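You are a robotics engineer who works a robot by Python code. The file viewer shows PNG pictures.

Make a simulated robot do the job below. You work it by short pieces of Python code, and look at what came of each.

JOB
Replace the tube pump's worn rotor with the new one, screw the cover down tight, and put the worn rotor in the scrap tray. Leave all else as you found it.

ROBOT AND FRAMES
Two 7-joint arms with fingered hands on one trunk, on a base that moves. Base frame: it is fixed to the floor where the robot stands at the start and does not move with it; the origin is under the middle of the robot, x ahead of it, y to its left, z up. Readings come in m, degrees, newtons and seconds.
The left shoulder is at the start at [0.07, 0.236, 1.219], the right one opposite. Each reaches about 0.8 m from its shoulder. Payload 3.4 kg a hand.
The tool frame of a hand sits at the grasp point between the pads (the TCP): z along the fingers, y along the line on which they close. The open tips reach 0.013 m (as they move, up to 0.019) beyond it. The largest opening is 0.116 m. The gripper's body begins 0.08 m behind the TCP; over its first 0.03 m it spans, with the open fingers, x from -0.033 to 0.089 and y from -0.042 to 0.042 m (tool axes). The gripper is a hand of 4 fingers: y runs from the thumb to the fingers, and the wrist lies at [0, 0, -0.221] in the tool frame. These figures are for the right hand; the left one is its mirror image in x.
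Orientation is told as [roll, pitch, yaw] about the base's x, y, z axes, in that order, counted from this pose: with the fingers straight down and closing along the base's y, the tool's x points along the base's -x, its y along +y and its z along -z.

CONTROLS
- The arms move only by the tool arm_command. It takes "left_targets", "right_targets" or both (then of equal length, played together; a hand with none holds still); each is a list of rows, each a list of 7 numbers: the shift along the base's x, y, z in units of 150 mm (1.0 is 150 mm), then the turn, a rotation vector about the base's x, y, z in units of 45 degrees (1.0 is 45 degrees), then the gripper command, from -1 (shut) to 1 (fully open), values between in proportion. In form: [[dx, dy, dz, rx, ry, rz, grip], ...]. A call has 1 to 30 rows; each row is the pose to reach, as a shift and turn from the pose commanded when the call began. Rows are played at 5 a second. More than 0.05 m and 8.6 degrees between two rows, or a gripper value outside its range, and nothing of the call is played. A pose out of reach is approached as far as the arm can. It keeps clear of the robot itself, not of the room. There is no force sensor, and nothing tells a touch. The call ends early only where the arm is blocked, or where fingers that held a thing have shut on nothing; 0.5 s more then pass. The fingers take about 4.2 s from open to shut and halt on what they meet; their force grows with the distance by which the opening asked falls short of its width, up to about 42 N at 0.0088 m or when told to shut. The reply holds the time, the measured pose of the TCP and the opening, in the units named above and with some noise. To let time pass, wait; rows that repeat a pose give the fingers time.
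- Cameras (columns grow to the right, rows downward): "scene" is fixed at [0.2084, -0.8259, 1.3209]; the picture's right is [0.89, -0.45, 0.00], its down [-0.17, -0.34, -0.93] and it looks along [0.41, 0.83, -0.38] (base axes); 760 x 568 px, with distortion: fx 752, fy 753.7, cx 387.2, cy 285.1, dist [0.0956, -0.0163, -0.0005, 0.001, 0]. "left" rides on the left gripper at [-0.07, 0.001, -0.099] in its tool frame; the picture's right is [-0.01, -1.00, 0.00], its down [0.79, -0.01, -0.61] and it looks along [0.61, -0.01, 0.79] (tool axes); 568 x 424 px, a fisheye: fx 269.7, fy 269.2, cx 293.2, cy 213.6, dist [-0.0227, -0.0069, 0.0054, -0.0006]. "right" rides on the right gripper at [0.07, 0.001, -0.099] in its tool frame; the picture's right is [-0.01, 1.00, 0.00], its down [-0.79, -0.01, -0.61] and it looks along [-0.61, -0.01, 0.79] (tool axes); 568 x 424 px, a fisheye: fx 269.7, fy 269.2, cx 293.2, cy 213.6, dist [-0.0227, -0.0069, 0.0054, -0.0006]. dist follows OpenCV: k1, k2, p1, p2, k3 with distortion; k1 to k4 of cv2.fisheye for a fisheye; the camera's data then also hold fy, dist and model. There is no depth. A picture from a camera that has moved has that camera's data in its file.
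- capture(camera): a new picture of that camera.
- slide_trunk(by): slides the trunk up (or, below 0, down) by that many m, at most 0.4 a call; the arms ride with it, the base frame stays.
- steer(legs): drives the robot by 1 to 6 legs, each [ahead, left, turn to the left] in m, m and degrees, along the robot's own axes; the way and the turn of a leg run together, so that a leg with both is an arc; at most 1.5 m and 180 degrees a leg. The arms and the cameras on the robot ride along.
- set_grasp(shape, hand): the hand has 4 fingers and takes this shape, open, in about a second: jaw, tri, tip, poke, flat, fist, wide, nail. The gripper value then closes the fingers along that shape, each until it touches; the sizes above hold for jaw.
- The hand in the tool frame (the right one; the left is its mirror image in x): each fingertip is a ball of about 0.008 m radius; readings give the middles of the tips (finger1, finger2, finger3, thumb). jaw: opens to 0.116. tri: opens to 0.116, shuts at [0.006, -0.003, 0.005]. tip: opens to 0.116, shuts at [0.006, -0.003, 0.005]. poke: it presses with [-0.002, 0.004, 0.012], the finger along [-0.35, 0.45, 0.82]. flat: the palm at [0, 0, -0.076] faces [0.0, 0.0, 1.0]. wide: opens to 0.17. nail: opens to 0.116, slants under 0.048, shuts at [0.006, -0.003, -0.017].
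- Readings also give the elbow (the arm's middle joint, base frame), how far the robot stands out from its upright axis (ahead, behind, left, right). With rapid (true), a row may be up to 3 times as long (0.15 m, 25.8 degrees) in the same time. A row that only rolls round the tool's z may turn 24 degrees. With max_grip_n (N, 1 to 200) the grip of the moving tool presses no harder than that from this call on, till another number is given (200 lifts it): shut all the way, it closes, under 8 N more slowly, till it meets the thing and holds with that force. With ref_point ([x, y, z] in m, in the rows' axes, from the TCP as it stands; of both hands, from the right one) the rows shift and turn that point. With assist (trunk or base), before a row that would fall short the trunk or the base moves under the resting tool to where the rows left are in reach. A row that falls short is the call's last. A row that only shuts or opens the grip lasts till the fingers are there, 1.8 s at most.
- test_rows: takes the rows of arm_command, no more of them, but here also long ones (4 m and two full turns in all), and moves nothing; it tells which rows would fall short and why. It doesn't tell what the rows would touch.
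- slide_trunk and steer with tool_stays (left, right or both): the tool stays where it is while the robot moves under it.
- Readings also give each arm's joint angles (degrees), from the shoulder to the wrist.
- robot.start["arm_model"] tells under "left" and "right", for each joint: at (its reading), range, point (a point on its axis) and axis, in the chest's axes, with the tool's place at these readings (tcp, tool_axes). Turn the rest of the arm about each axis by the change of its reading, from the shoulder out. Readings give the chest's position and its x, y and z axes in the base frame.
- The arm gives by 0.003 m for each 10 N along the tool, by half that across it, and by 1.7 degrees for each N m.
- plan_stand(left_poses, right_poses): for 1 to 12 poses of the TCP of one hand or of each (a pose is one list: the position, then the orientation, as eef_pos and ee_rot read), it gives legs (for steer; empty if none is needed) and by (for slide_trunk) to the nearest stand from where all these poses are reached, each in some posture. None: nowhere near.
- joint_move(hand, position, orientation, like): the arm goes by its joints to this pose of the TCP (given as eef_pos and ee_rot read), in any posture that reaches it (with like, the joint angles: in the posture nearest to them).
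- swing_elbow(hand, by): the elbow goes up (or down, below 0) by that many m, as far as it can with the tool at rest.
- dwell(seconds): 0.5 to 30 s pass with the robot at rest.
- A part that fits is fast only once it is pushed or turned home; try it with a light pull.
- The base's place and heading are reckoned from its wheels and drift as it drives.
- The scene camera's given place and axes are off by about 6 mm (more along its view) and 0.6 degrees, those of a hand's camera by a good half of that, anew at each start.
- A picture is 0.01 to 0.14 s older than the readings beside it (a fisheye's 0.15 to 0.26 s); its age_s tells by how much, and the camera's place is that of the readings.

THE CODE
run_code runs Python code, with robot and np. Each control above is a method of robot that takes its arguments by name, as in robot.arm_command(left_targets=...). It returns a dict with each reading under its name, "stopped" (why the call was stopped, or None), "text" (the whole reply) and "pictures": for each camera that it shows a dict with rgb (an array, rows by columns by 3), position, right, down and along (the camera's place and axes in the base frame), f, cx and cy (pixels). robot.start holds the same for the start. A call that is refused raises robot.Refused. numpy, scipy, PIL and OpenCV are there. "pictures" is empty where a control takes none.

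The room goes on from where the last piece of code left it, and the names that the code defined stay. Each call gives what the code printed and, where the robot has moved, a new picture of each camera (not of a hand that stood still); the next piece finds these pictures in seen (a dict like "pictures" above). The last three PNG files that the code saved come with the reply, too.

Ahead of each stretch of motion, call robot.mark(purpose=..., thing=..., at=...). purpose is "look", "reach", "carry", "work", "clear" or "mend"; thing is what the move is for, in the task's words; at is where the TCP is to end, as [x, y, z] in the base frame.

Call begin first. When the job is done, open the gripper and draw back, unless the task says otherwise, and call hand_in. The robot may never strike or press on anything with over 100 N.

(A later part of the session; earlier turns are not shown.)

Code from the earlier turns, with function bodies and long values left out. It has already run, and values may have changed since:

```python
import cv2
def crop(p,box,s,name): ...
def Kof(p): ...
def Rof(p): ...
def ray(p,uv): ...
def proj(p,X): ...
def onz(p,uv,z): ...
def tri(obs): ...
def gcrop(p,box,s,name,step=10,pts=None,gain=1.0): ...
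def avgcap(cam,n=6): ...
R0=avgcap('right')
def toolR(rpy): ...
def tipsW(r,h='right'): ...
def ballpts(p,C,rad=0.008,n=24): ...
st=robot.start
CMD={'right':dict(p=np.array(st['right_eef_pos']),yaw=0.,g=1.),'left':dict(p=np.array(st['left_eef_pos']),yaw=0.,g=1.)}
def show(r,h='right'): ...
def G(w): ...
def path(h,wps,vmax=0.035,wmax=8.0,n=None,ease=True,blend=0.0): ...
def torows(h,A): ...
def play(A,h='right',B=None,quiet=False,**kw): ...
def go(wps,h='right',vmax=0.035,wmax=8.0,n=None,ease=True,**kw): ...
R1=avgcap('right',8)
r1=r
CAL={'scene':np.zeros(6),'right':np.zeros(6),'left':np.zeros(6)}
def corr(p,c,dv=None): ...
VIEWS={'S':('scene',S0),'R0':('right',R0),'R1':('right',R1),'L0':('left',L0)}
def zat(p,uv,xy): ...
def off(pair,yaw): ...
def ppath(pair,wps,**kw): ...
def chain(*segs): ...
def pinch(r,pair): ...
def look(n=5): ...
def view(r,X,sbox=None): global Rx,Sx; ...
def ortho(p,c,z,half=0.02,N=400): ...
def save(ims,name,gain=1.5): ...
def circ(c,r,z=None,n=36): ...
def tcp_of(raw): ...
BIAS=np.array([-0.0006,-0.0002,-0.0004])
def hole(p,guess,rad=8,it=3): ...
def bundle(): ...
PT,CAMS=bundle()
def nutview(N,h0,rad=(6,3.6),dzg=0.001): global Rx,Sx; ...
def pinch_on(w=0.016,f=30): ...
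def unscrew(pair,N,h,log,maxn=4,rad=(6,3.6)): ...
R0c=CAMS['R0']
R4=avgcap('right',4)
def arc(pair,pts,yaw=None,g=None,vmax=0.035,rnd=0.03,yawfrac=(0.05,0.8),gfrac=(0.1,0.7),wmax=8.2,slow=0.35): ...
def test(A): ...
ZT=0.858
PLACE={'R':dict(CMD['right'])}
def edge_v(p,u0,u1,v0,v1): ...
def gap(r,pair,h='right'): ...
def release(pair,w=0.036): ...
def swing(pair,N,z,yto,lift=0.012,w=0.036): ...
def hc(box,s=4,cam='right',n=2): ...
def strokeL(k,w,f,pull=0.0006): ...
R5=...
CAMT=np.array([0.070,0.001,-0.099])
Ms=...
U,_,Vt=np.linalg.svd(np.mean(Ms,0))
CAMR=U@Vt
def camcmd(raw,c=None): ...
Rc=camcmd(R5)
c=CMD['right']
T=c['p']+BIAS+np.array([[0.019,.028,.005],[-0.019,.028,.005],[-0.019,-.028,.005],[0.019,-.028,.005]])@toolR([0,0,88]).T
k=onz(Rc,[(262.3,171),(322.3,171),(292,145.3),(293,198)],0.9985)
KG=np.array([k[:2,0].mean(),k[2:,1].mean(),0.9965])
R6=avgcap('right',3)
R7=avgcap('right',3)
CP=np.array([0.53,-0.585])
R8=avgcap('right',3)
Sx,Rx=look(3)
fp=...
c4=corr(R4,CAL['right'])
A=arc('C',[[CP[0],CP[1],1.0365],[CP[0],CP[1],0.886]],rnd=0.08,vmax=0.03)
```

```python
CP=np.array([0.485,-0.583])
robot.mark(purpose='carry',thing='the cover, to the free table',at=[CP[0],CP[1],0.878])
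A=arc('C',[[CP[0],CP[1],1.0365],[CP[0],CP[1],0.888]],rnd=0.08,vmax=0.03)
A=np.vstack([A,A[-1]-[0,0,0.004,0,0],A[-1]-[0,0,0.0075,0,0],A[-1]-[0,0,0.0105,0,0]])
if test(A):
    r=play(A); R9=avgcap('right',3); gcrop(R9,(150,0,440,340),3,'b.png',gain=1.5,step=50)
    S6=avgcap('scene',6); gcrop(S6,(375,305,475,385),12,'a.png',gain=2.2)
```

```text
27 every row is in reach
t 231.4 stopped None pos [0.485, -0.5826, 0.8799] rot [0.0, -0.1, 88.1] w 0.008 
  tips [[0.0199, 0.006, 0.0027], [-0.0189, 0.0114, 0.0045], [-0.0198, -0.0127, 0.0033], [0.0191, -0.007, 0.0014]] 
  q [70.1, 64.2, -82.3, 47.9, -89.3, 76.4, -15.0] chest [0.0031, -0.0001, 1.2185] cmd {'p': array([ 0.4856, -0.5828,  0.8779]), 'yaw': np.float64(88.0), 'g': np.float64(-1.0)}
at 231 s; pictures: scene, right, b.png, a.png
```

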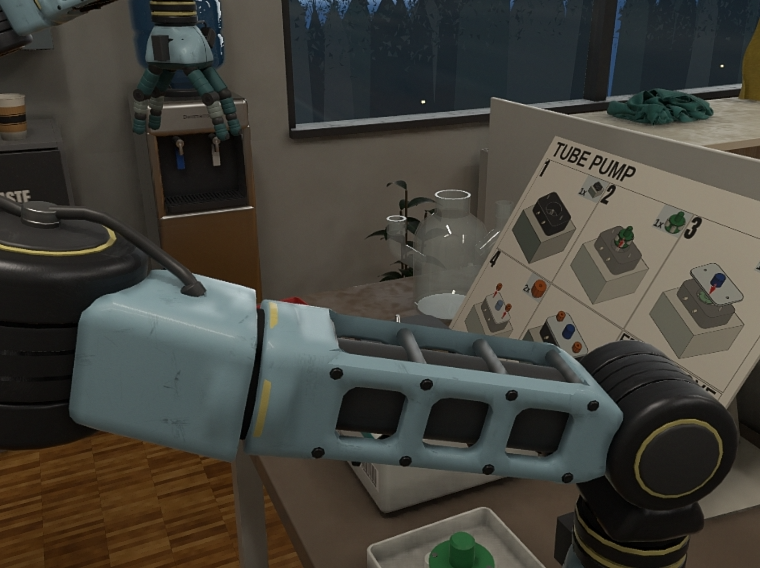

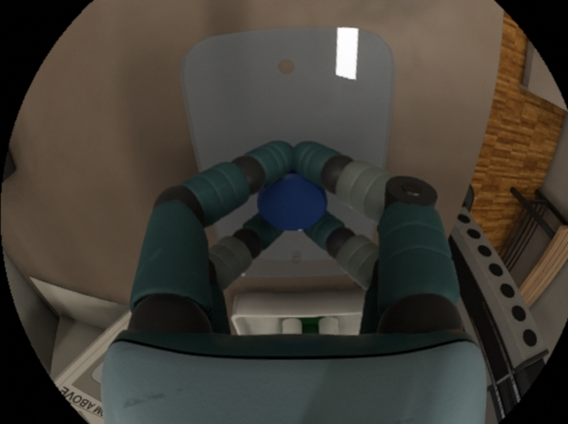

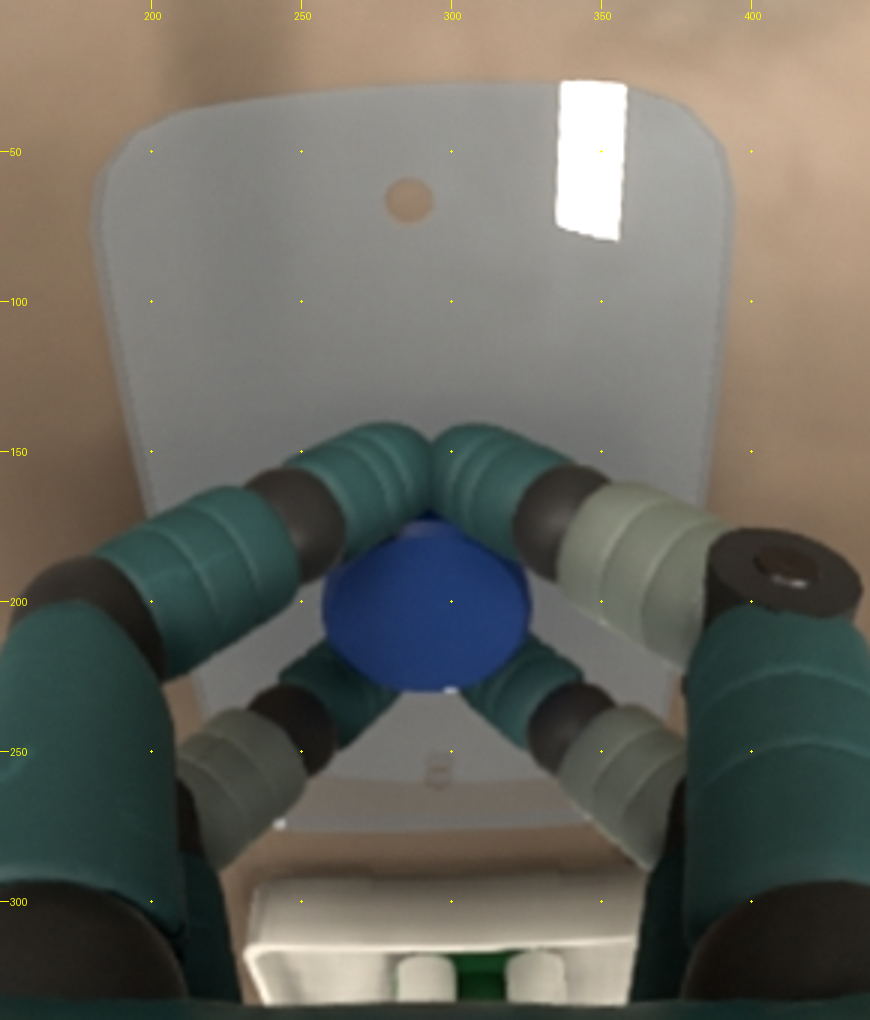

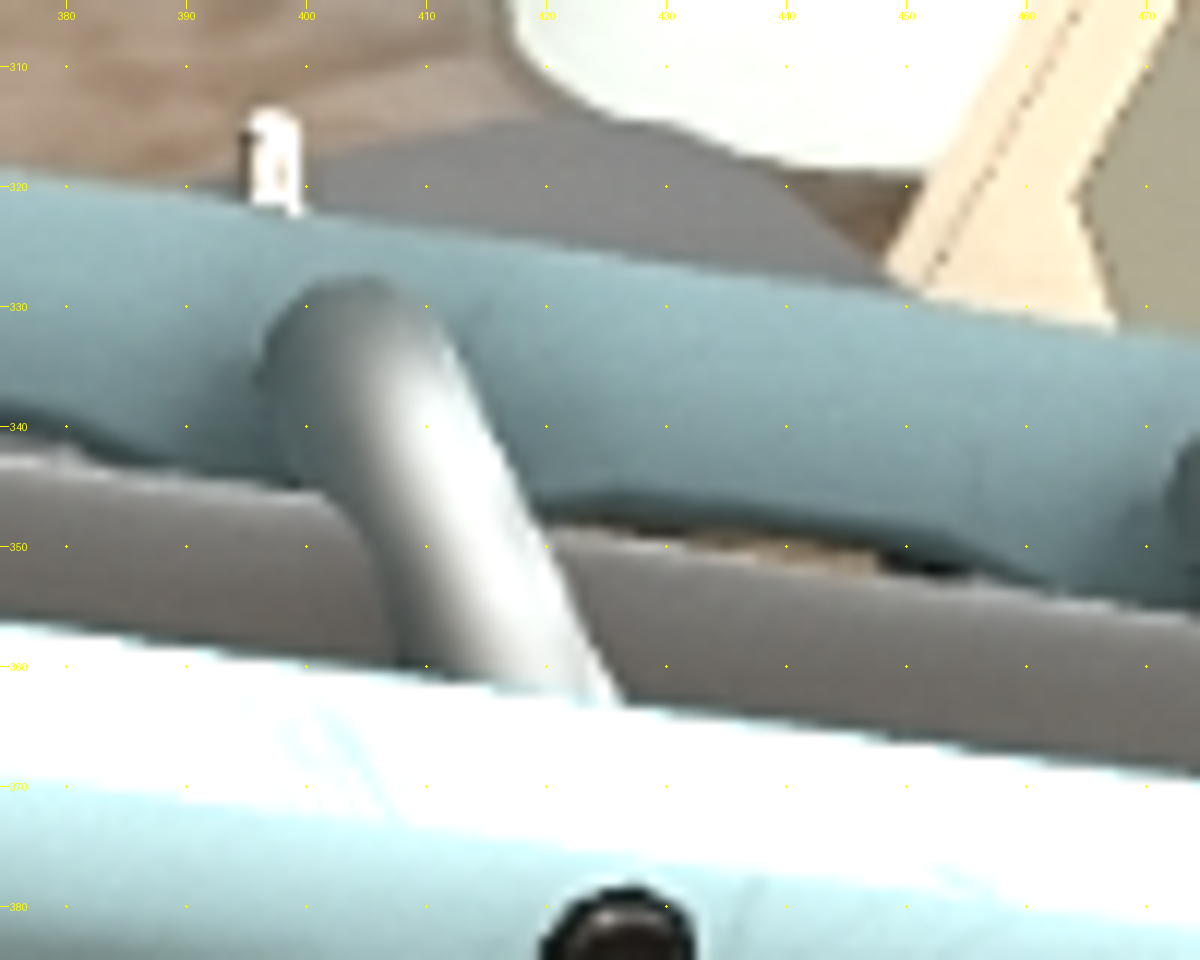

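```python
PLACE['C']=dict(CMD['right'])
robot.mark(purpose='clear',thing='the cover',at=list(CMD['right']['p']))
r=release('A',0.036); show(r); assert gap(r,'B')[0]>0.03
R10=avgcap('right',3); gcrop(R10,(150,0,440,340),2,'c.png',gain=1.5,step=50)
RC=np.array([0.5467,-0.2432])
robot.mark(purpose='reach',thing='the worn rotor',at=list(np.r_[RC,0.991]-off('A',88)))
p0=CMD['right']['p']+off('A',88)+BIAS
A=arc('A',[[p0[0],p0[1],1.04],[RC[0],RC[1],1.04],[RC[0],RC[1],1.018]],g=G(0.034),rnd=0.08,gfrac=(0.3,0.7))
if test(A):
    r=play(A); R11=avgcap('right',4); Rc=camcmd(R11); S7=corr(avgcap('scene',5),CAL['scene'])
    gcrop(Rc,(215,50,375,200),7,'b.png',gain=2,pts=list(proj(Rc,circ(RC,.01,0.9935))))
    gcrop(S7,(375,295,475,385),10,'a.png',gain=2.2,pts=list(proj(S7,circ(PT['knob'],.01,0.9935))))
```

```text
opened (np.float64(0.036), np.float64(0.0048))
t 233.5 stopped None pos [0.4838, -0.583, 0.879] rot [0.0, 0.2, 88.1] w 0.0363 
  tips [[0.0197, 0.0263, 0.0046], [-0.0189, 0.027, 0.0052], [-0.0193, -0.0275, 0.0047], [0.0198, -0.0257, 0.005]] 
  q [70.0, 64.2, -82.4, 48.4, -89.6, 76.2, -14.6] chest [0.0033, -0.0004, 1.2184] cmd {'p': array([ 0.4856, -0.5828,  0.8779]), 'yaw': np.float64(88.0), 'g': np.float64(-0.3793103448275863)}
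22 every row is in reach
t 239.2 stopped None pos [0.5463, -0.2238, 1.0186] rot [0.1, 0.2, 88.1] w 0.0338 
  tips [[0.0191, 0.0236, 0.005], [-0.019, 0.0255, 0.0045], [-0.019, -0.0254, 0.0048], [0.0182, -0.0249, 0.0052]] 
  q [86.4, 41.4, -80.7, 81.7, -93.9, 96.5, 41.8] chest [0.0039, 0.0013, 1.2186] cmd {'p': array([ 0.548 , -0.224 ,  1.0184]), 'yaw': np.float64(88.0), 'g': np.float64(-0.4137931034482758)}
at 239 s; pictures: scene, right, c.png, b.png, a.png
```

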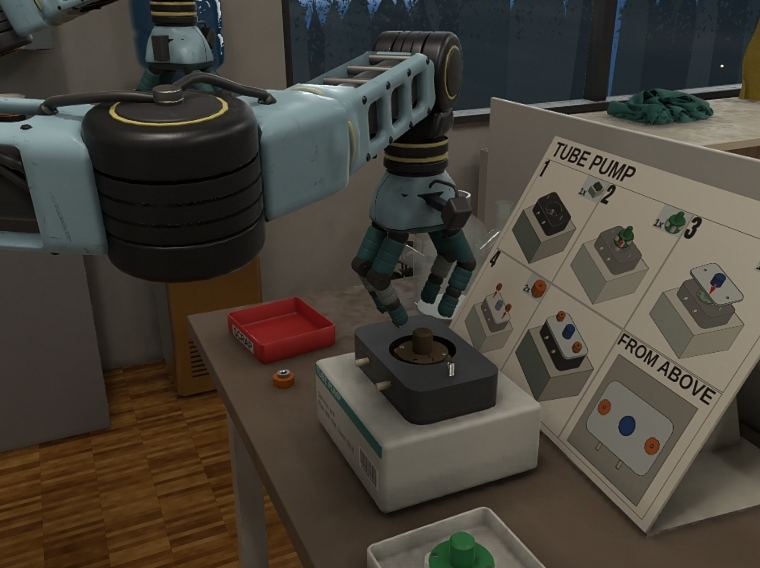

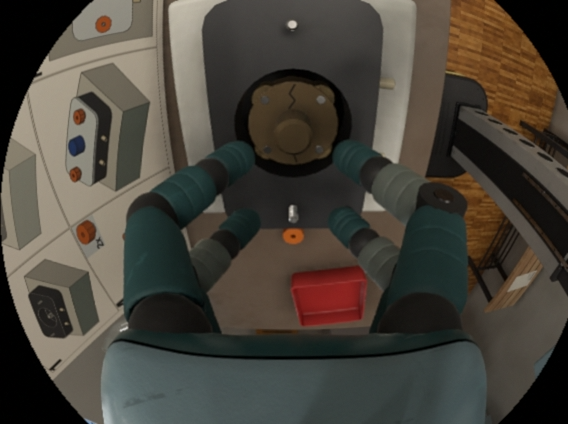

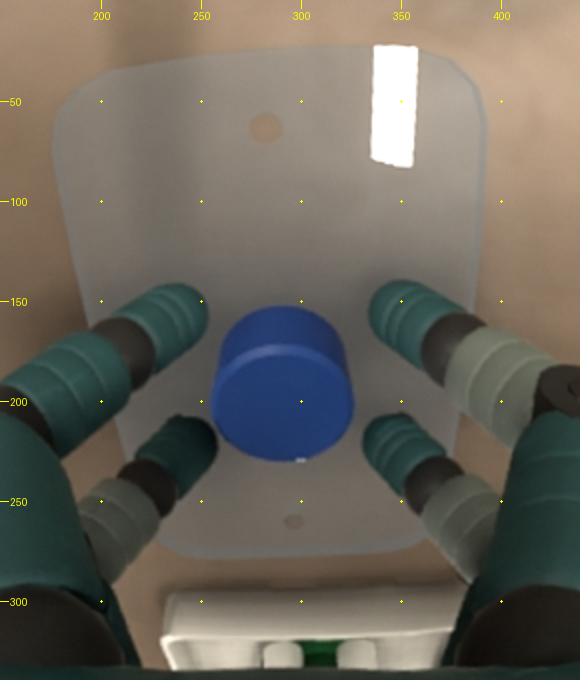

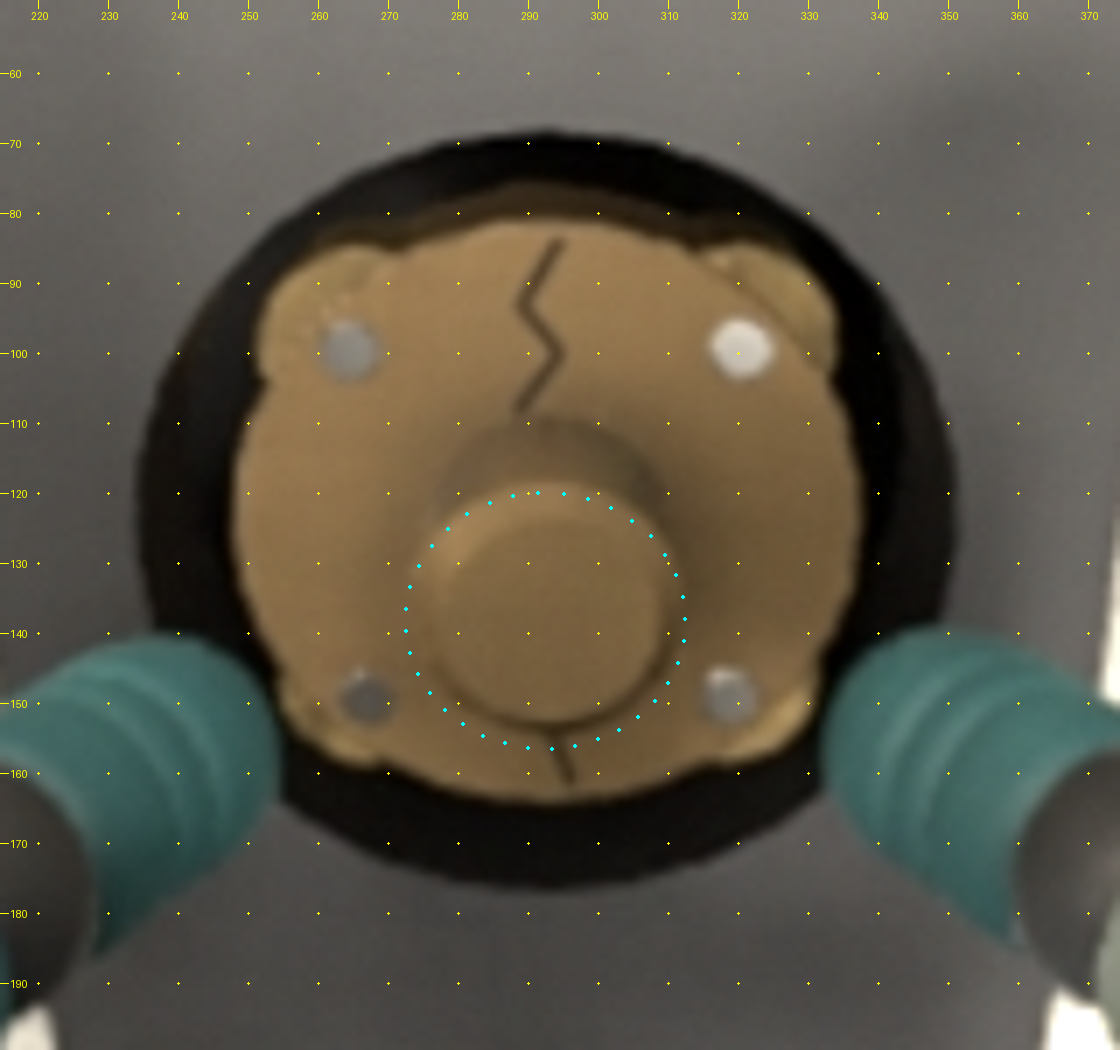

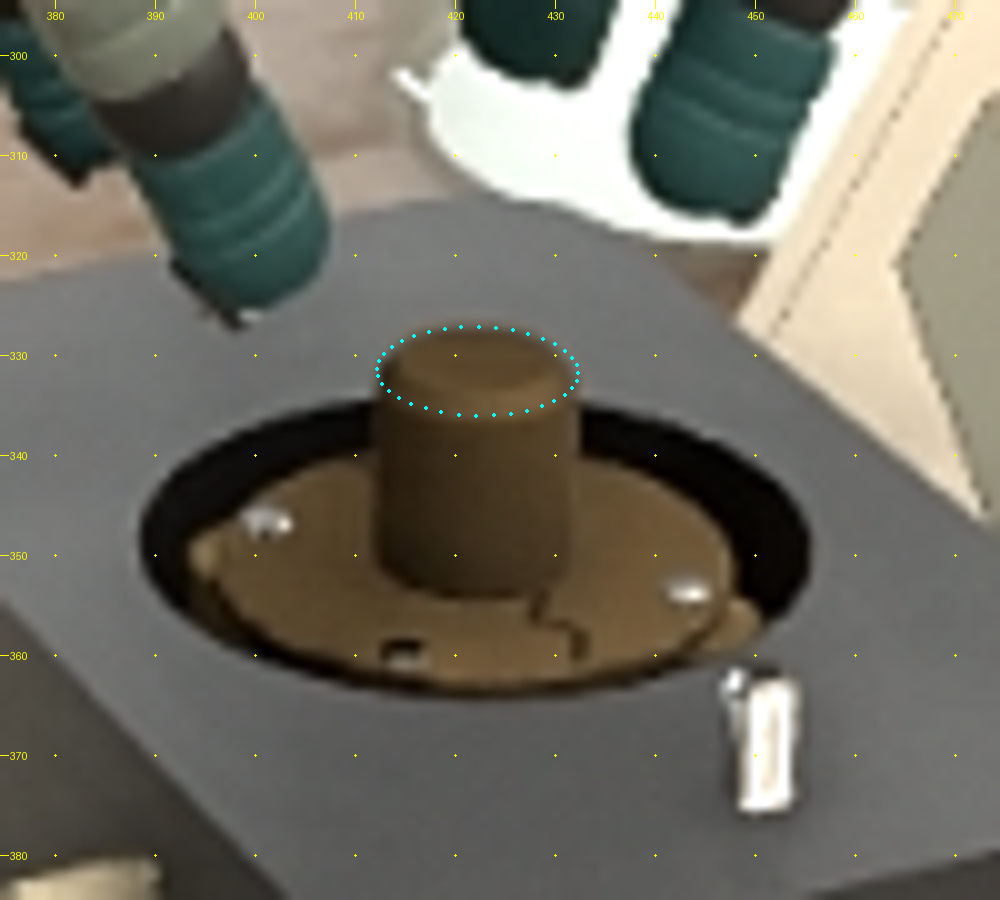

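```python
pins0=onz(Rc,[(264.4,99.6),(320.3,99.2),(318.8,149.2),(267,149.6)],0.9728); print(pins0,pins0.mean(0),np.degrees(np.arctan2(*(pins0-pins0.mean(0))[:,1::-1].T)))
print(tri([(Rc,(292.6,138.3)),(S7,(422.2,330.8))]))
RC=np.array([0.5467,-0.2434])
r=play(ppath('A',[([RC[0],RC[1],0.9922],None,None)],vmax=0.008,n=4))
R12=avgcap('right',3); OLDPOSE=dict(CMD['right'])
r=go([(None,None,G(0.009))],n=1,ease=False,max_grip_n=20)
R13=avgcap('right',3)
robot.mark(purpose='work',thing='pull the worn rotor off its shaft',at=list(np.r_[RC,1.04]-off('A',88)))
r=play(ppath('A',[([RC[0],RC[1],0.9982],None,None)],vmax=0.002,ease=False))
R14=avgcap('right',3);Sx=corr(avgcap('scene',3),CAL['scene'])
save([cv2.resize(p['rgb'][70:260,215:375],None,fx=3,fy=3,interpolation=cv2.INTER_CUBIC) for p in (R12,R13,R14)],'b.png',1.8)
gcrop(Sx,(375,295,475,385),10,'a.png',gain=2.2,pts=list(proj(S7,circ(PT['knob'],.01,0.9935))))
```

```text
[[ 0.5613 -0.2597  0.9728]
 [ 0.5307 -0.2585  0.9728]
 [ 0.5318 -0.2276  0.9728]
 [ 0.5625 -0.2288  0.9728]] [ 0.5466 -0.2437  0.9728] [ -47.4459 -136.98    132.7029   42.9352]
(array([ 0.5462, -0.2434,  0.9943]), [array([0.9, 0.6]), array([0.5, 0.1])])
t 240.7 stopped None pos [0.5479, -0.2246, 0.9933] rot [0.1, 0.2, 88.1] w 0.0338 
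  tips [[0.0191, 0.0236, 0.005], [-0.019, 0.0255, 0.0045], [-0.019, -0.0254, 0.0048], [0.0182, -0.0249, 0.0052]] 
  q [83.9, 41.5, -81.6, 81.9, -95.3, 93.7, 41.7] chest [0.0039, 0.0013, 1.2186] cmd {'p': array([ 0.548 , -0.2242,  0.9926]), 'yaw': np.float64(88.0), 'g': np.float64(-0.4137931034482758)}
t 241.9 stopped None pos [0.5478, -0.2247, 0.9932] rot [0.1, 0.2, 88.1] w 0.015 
  tips [[0.0187, 0.016, 0.004], [-0.019, 0.0057, 0.0006], [-0.0193, -0.006, 0.0007], [0.0188, -0.0141, 0.0045]] 
  q [83.9, 41.6, -81.6, 81.9, -95.3, 93.7, 41.7] chest [0.0039, 0.0012, 1.2186] cmd {'p': array([ 0.548 , -0.2242,  0.9926]), 'yaw': np.float64(88.0), 'g': np.float64(-0.8448275862068966)}
t 243.2 stopped None pos [0.5467, -0.2238, 0.9987] rot [0.0, 0.2, 88.1] w 0.0133 
  tips [[0.019, 0.0161, 0.0046], [-0.0196, 0.0054, 0.0027], [-0.0193, -0.006, 0.0007], [0.0193, -0.0151, 0.0044]] 
  q [84.4, 41.6, -81.4, 82.1, -95.0, 94.3, 41.9] chest [0.004, 0.0012, 1.2186] cmd {'p': array([ 0.548 , -0.2242,  0.9986]), 'yaw': np.float64(88.0), 'g': np.float64(-0.8448275862068966)}
at 243 s; pictures: scene, right, b.png, a.png
```

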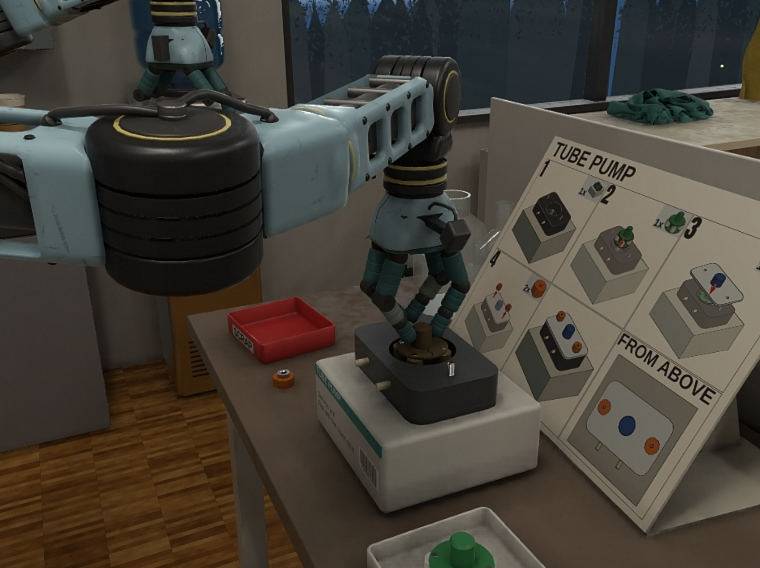

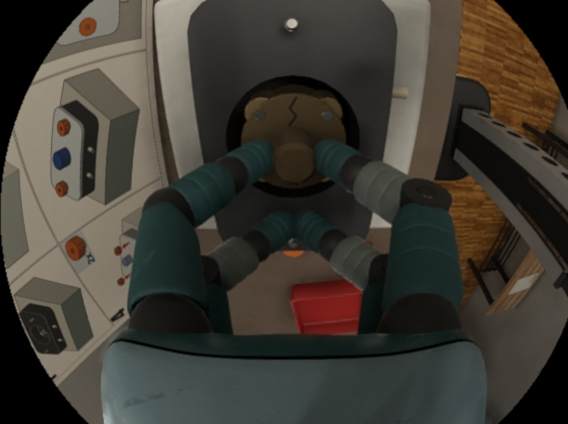

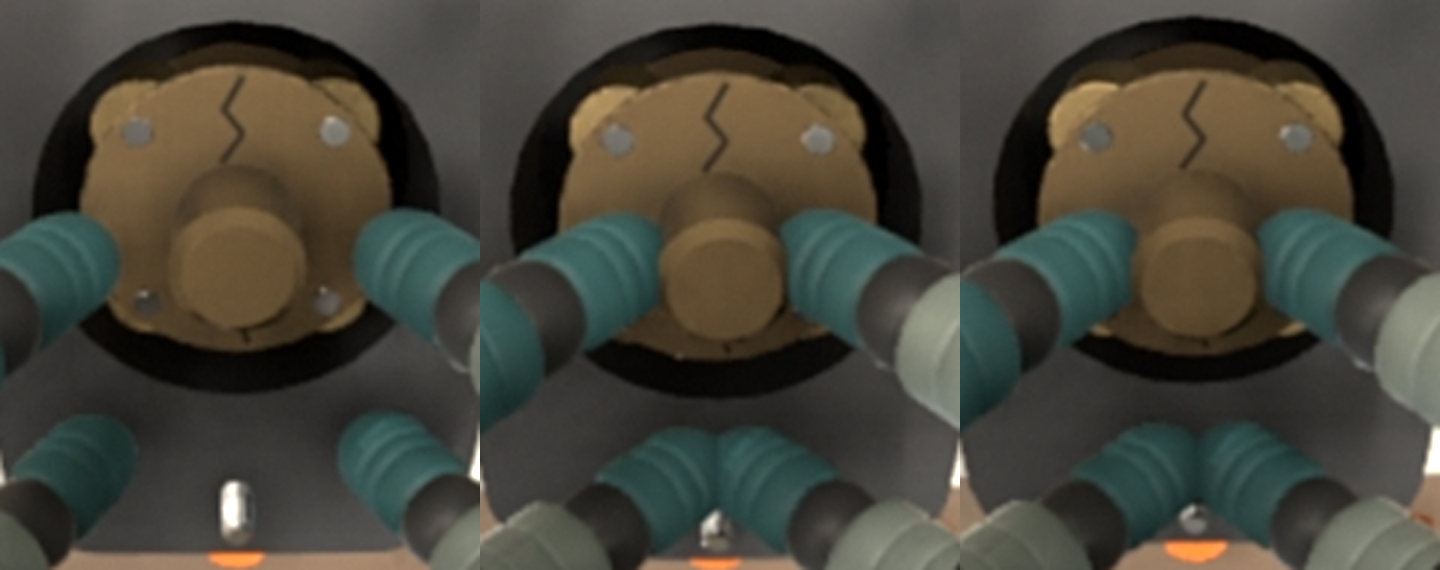

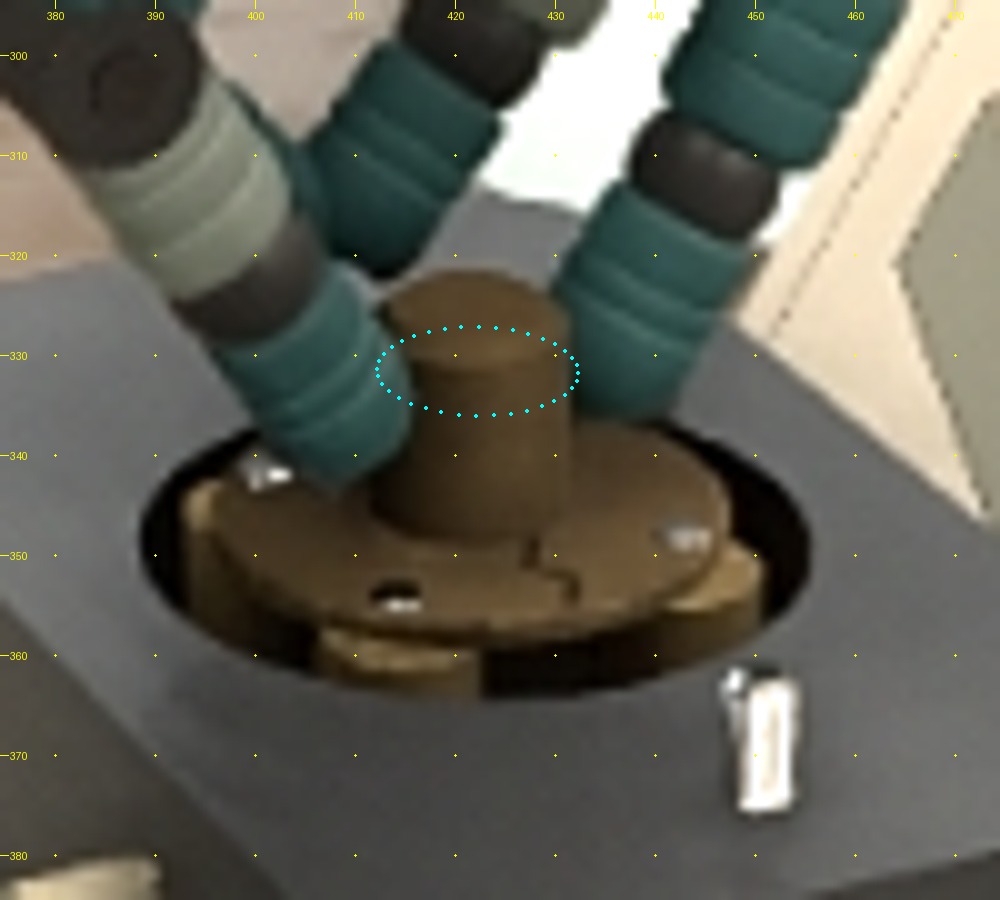

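```python
r=play(ppath('A',[([RC[0],RC[1],1.052],None,None)],vmax=0.009))
assert gap(r,'A')[0]>0.01
Sx=corr(avgcap('scene',5),CAL['scene']); gcrop(Sx,(365,255,485,385),8,'a.png',gain=2.5); S8=Sx
SC=np.array([0.499,0.064])
robot.mark(purpose='carry',thing='the worn rotor, to the scrap tray',at=list(np.r_[SC,0.909]-off('A',92)))
A=arc('A',[[SC[0],SC[1],1.056],[SC[0],SC[1],0.916]],yaw=92,rnd=0.07,vmax=0.03)
if test(A):
    r=play(A); Sx,Rx=look(5); S9=Sx; gcrop(Sx,(375,305,475,385),10,'b.png',gain=4)
    gcrop(Rx,(150,0,440,290),3,'c.png',gain=1.5,step=50)
```

```text
t 245.2 stopped None pos [0.5473, -0.225, 1.0531] rot [0.1, 0.2, 88.1] w 0.0135 
  tips [[0.0189, 0.0151, 0.004], [-0.0189, 0.0057, 0.0008], [-0.0192, -0.0049, 0.0014], [0.0186, -0.014, 0.0045]] 
  q [89.3, 40.8, -78.9, 81.0, -92.4, 100.4, 41.8] chest [0.004, 0.0013, 1.2186] cmd {'p': array([ 0.548 , -0.2242,  1.0524]), 'yaw': np.float64(88.0), 'g': np.float64(-0.8448275862068966)}
22 every row is in reach
t 250.4 stopped None pos [0.499, 0.0832, 0.9168] rot [0.0, -0.1, 91.8] w 0.0127 
  tips [[0.0189, 0.0151, 0.004], [-0.0194, 0.0059, 0.0009], [-0.0189, -0.0065, 0.0014], [0.0197, -0.0149, 0.0046]] 
  q [79.3, -6.9, -89.8, 56.0, -99.8, 85.1, 61.5] chest [0.0038, 0.0017, 1.2202] cmd {'p': array([0.4989, 0.0832, 0.9164]), 'yaw': np.float64(92.0), 'g': np.float64(-0.8448275862068966)}
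at 250 s; pictures: scene, right, a.png, b.png, c.png
```

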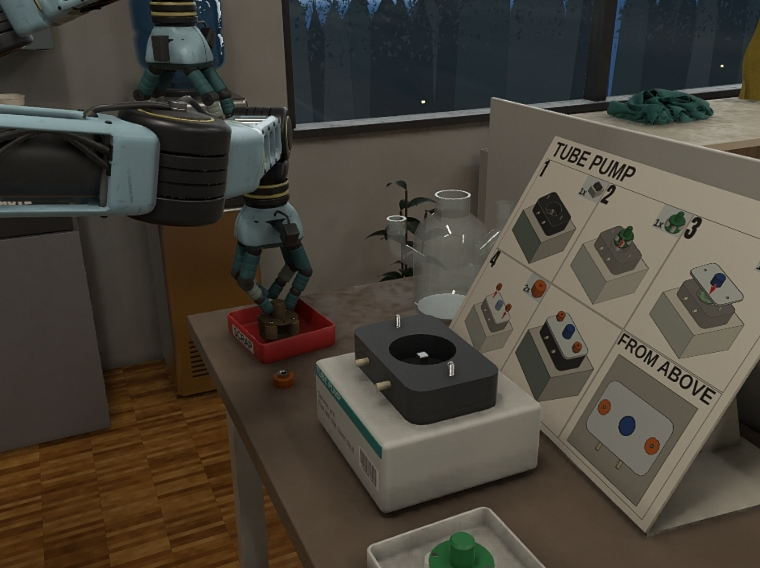

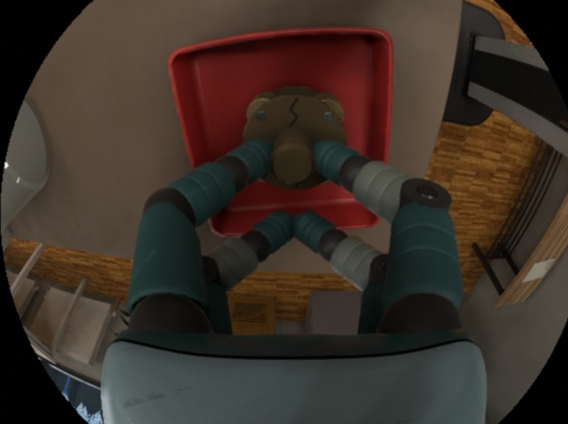

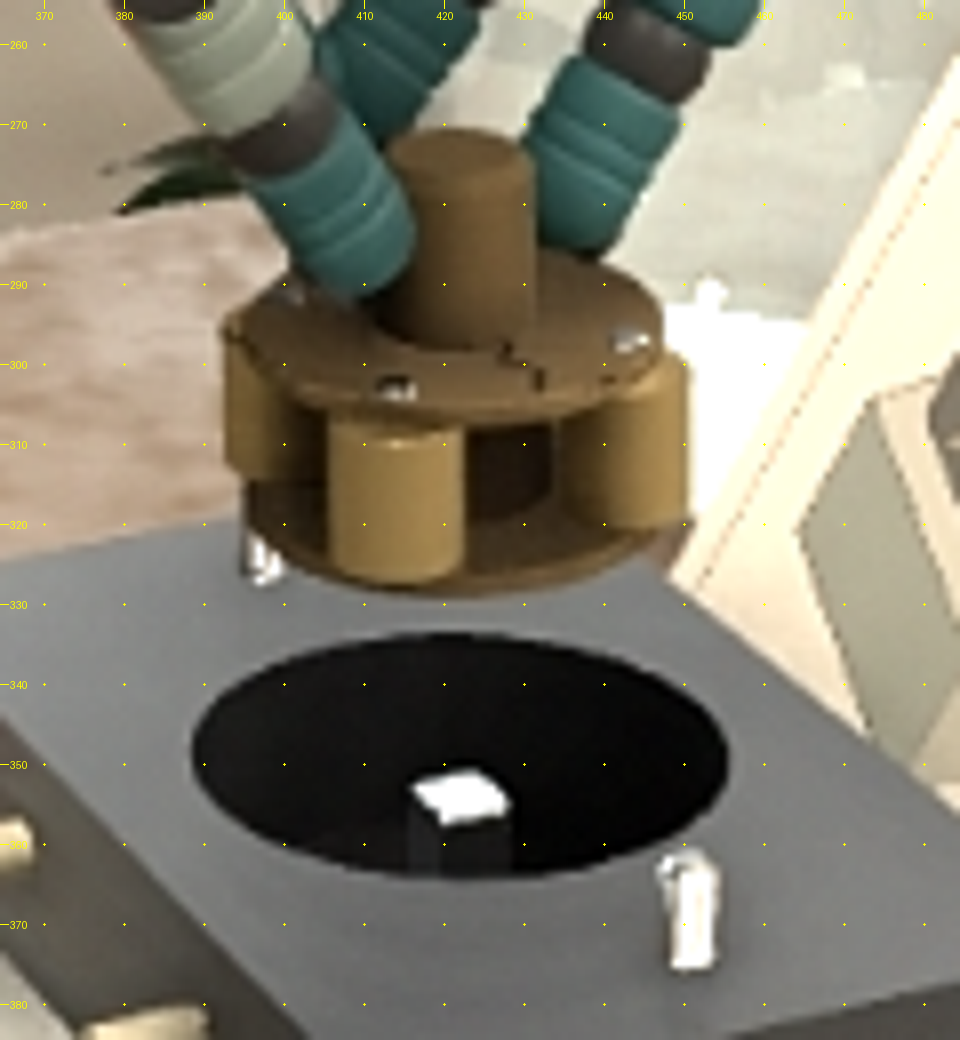

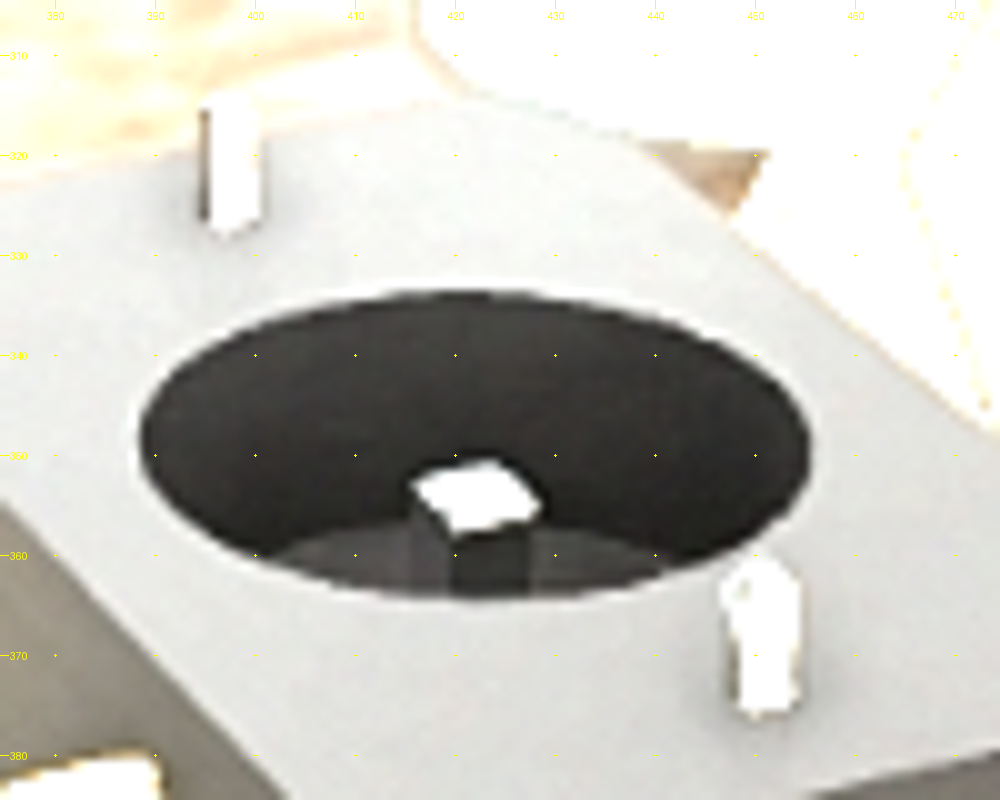

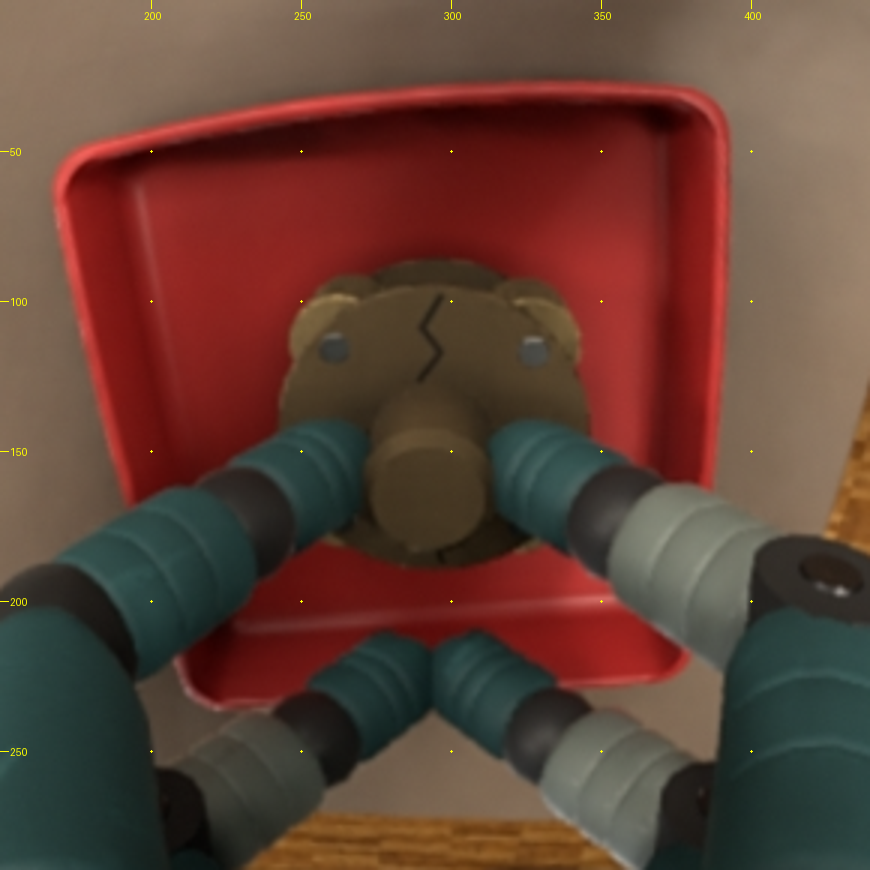

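```python
r=play(ppath('A',[([SC[0],SC[1],0.9075],None,None)],vmax=0.004,ease=False))
robot.mark(purpose='clear',thing='the worn rotor',at=list(CMD['right']['p']))
r=release('A',0.034); show(r)
gcrop(avgcap('right',2),(150,0,440,290),2,'c.png',gain=1.5,step=50)
NW=np.array([0.4778,-0.4296])
robot.mark(purpose='reach',thing='the new rotor',at=list(np.r_[NW,0.908]-off('A',90.6)))
A=arc('A',[[SC[0],SC[1],1.04],[NW[0],NW[1],1.04],[NW[0],NW[1],0.933]],yaw=90.6,rnd=0.07,vmax=0.04)
if test(A):
    r=play(A); R15=avgcap('right',4); Rc=camcmd(R15); Sx=corr(avgcap('scene',3),CAL['scene'])
    gcrop(Rc,(215,50,375,200),7,'b.png',gain=1.5,pts=list(proj(Rc,circ(NW,.01,0.9088))))
    gcrop(Sx,(215,275,365,405),6,'a.png',gain=1.8)
```

```text
t 251.6 stopped None pos [0.498, 0.0835, 0.9087] rot [-0.1, -0.1, 91.8] w 0.0128 
  tips [[0.0184, 0.0158, 0.0041], [-0.0194, 0.0059, 0.0009], [-0.0189, -0.0065, 0.0014], [0.0197, -0.0149, 0.0046]] 
  q [78.6, -7.0, -90.3, 55.6, -100.2, 84.4, 61.3] chest [0.0034, 0.0017, 1.2202] cmd {'p': array([0.4989, 0.0832, 0.9079]), 'yaw': np.float64(92.0), 'g': np.float64(-0.8448275862068966)}
 opened (np.float64(0.0342), np.float64(0.0052))
t 252.7 stopped None pos [0.498, 0.0834, 0.9082] rot [0.0, -0.1, 91.8] w 0.033 
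  tips [[0.0189, 0.0255, 0.0057], [-0.0181, 0.0239, 0.0045], [-0.0178, -0.0241, 0.005], [0.0187, -0.0247, 0.0046]] 
  q [78.5, -7.0, -90.3, 55.6, -100.2, 84.4, 61.3] chest [0.0037, 0.0017, 1.2202] cmd {'p': array([0.4989, 0.0832, 0.9079]), 'yaw': np.float64(92.0), 'g': np.float64(-0.4137931034482758)}
26 every row is in reach
t 259.0 stopped None pos [0.4772, -0.4107, 0.9339] rot [-0.2, 0.0, 90.6] w 0.0335 
  tips [[0.0189, 0.0255, 0.0057], [-0.0181, 0.0239, 0.0045], [-0.0193, -0.0244, 0.0046], [0.0187, -0.0247, 0.0046]] 
  q [73.0, 71.4, -79.9, 91.4, -95.6, 83.7, 19.3] chest [0.0024, -0.0003, 1.2188] cmd {'p': array([ 0.4782, -0.4104,  0.9334]), 'yaw': np.float64(90.6), 'g': np.float64(-0.4137931034482758)}
at 259 s; pictures: scene, right, c.png, b.png, a.png
```

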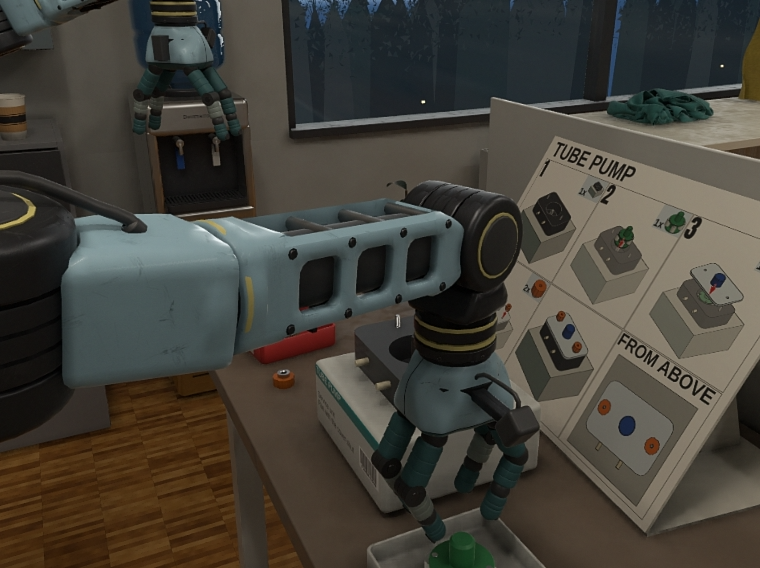

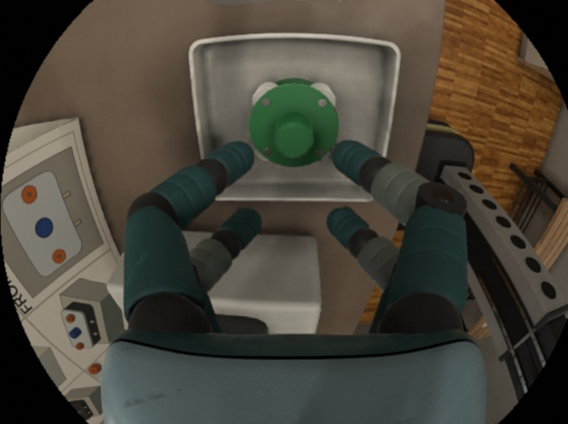

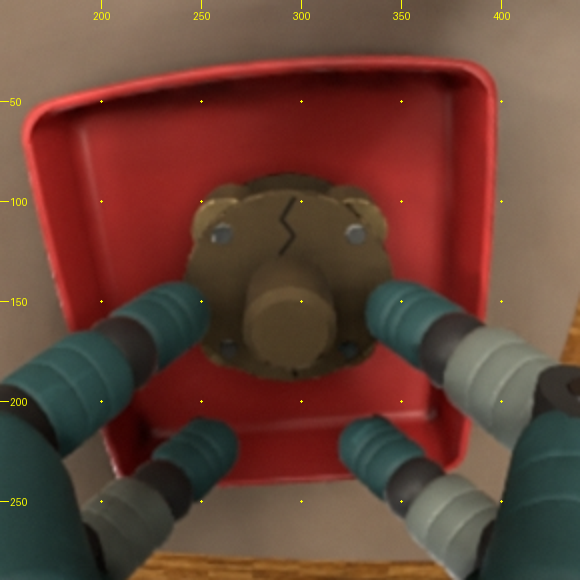

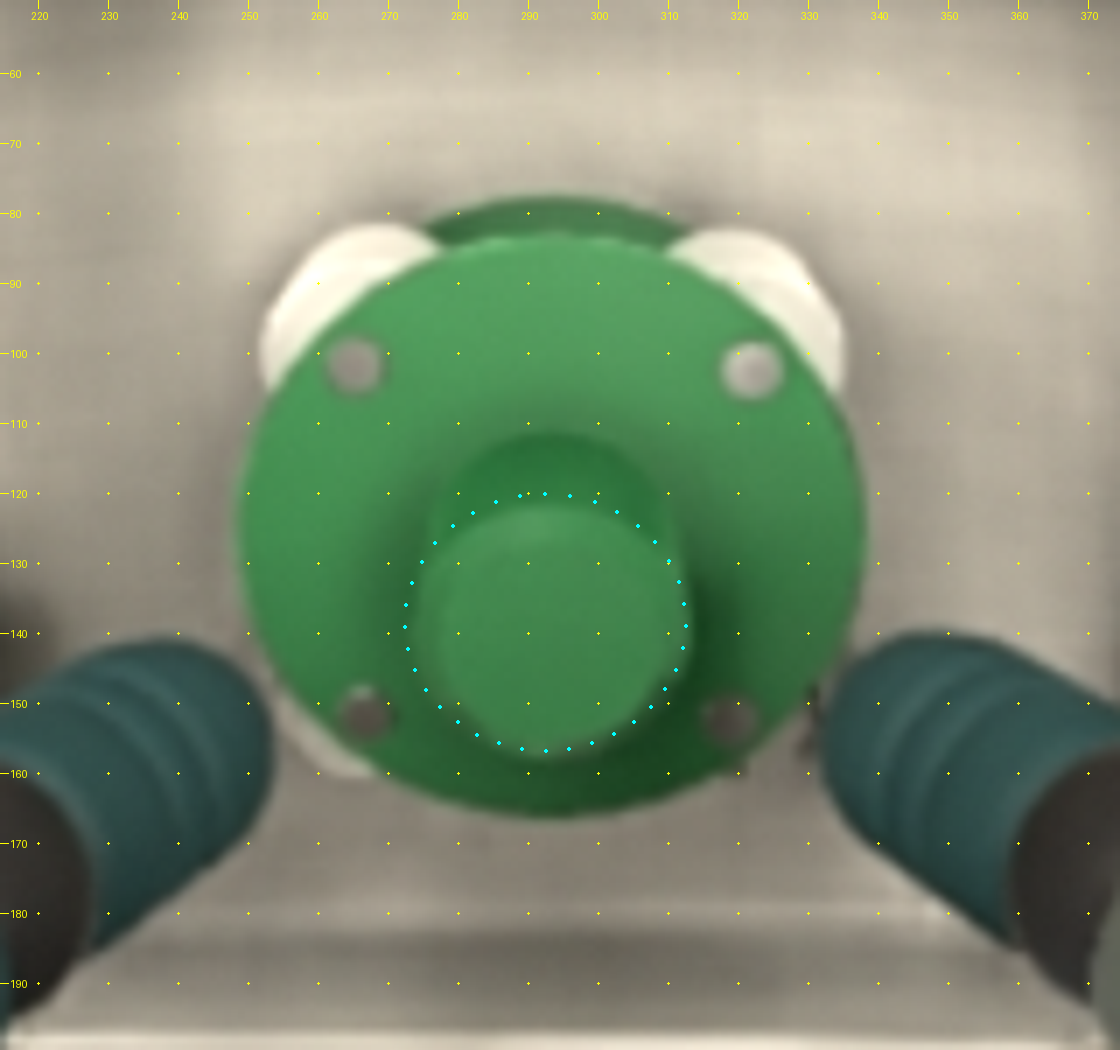

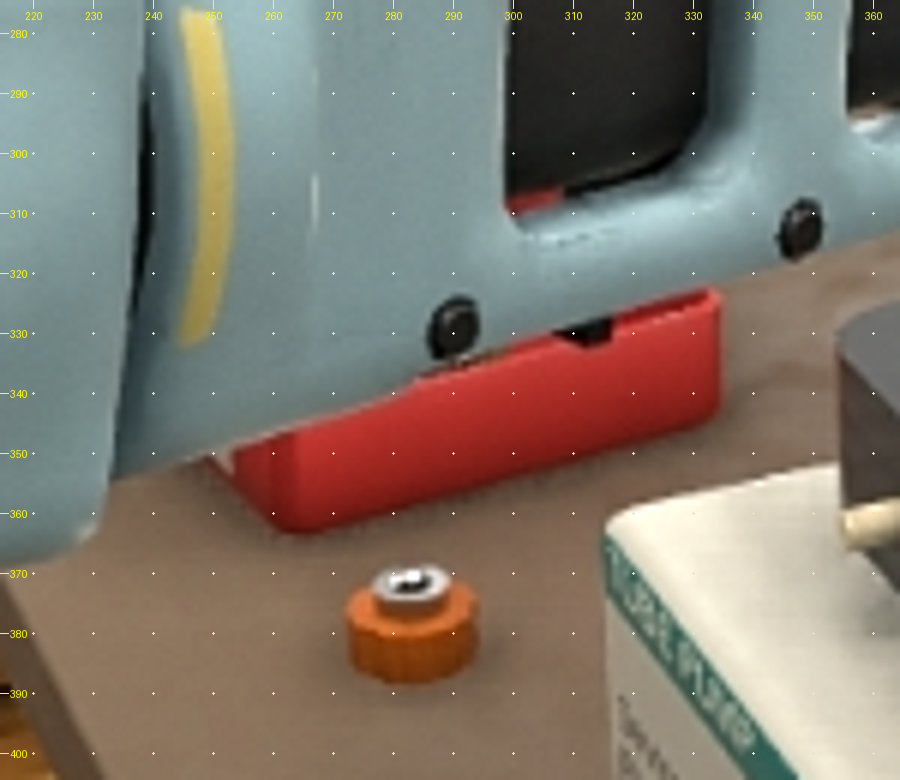

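```python
pins1=onz(Rc,[(265.3,101.7),(321.9,102.5),(319,152.5),(266.8,151.7)],0.8883); print(pins1,pins1.mean(0),np.degrees(np.arctan2(*(pins1-pins1.mean(0))[:,1::-1].T)),np.linalg.norm(pins1-pins1.mean(0),axis=1).mean(),np.linalg.norm(pins0-pins0.mean(0),axis=1).mean())
da=np.mean(np.degrees(np.arctan2(*(pins1-pins1.mean(0))[:,1::-1].T))-np.degrees(np.arctan2(*(pins0-pins0.mean(0))[:,1::-1].T))); print(da)
NW=pins1.mean(0)[:2]+(RC-pins0.mean(0)[:2])
r=play(ppath('A',[([NW[0],NW[1],0.9077],88+da,None)],vmax=0.008,n=4))
R16=avgcap('right',3)
r=go([(None,None,G(0.009))],n=1,ease=False,max_grip_n=20)
R17=avgcap('right',3)
save([cv2.resize(p['rgb'][70:210,215:375],None,fx=2.5,fy=2.5,interpolation=cv2.INTER_CUBIC) for p in (R12,R13,R16,R17)],'b.png',1.6)
```

```text
[[ 0.4926 -0.4443  0.8883]
 [ 0.4616 -0.4438  0.8883]
 [ 0.462  -0.4128  0.8883]
 [ 0.4931 -0.4134  0.8883]] [ 0.4773 -0.4286  0.8883] [ -45.8134 -135.9054  134.1208   43.9804] 0.021926013308312835 0.021768622352762966
1.2925854963482788
t 260.5 stopped None pos [0.4788, -0.4086, 0.9086] rot [0.0, -0.2, 89.6] w 0.0335 
  tips [[0.0189, 0.0255, 0.0057], [-0.0181, 0.0239, 0.0045], [-0.0193, -0.0244, 0.0046], [0.0187, -0.0247, 0.0046]] 
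  q [75.2, 70.6, -86.3, 90.3, -94.9, 79.5, 20.5] chest [0.0043, -0.0005, 1.2164] cmd {'p': array([ 0.4783, -0.4091,  0.9081]), 'yaw': np.float64(89.29258549634828), 'g': np.float64(-0.4137931034482758)}
t 261.6 stopped None pos [0.4789, -0.4085, 0.9084] rot [0.0, -0.2, 89.7] w 0.016 
  tips [[0.0195, 0.0142, 0.0036], [-0.0188, 0.0048, 0.0001], [-0.019, -0.0052, 0.0], [0.0192, -0.0144, 0.003]] 
  q [75.1, 70.6, -86.3, 90.3, -94.9, 79.5, 20.5] chest [0.0044, -0.0005, 1.2164] cmd {'p': array([ 0.4783, -0.4091,  0.9081]), 'yaw': np.float64(89.29258549634828), 'g': np.float64(-0.8448275862068966)}
at 262 s; pictures: scene, right, b.png
```

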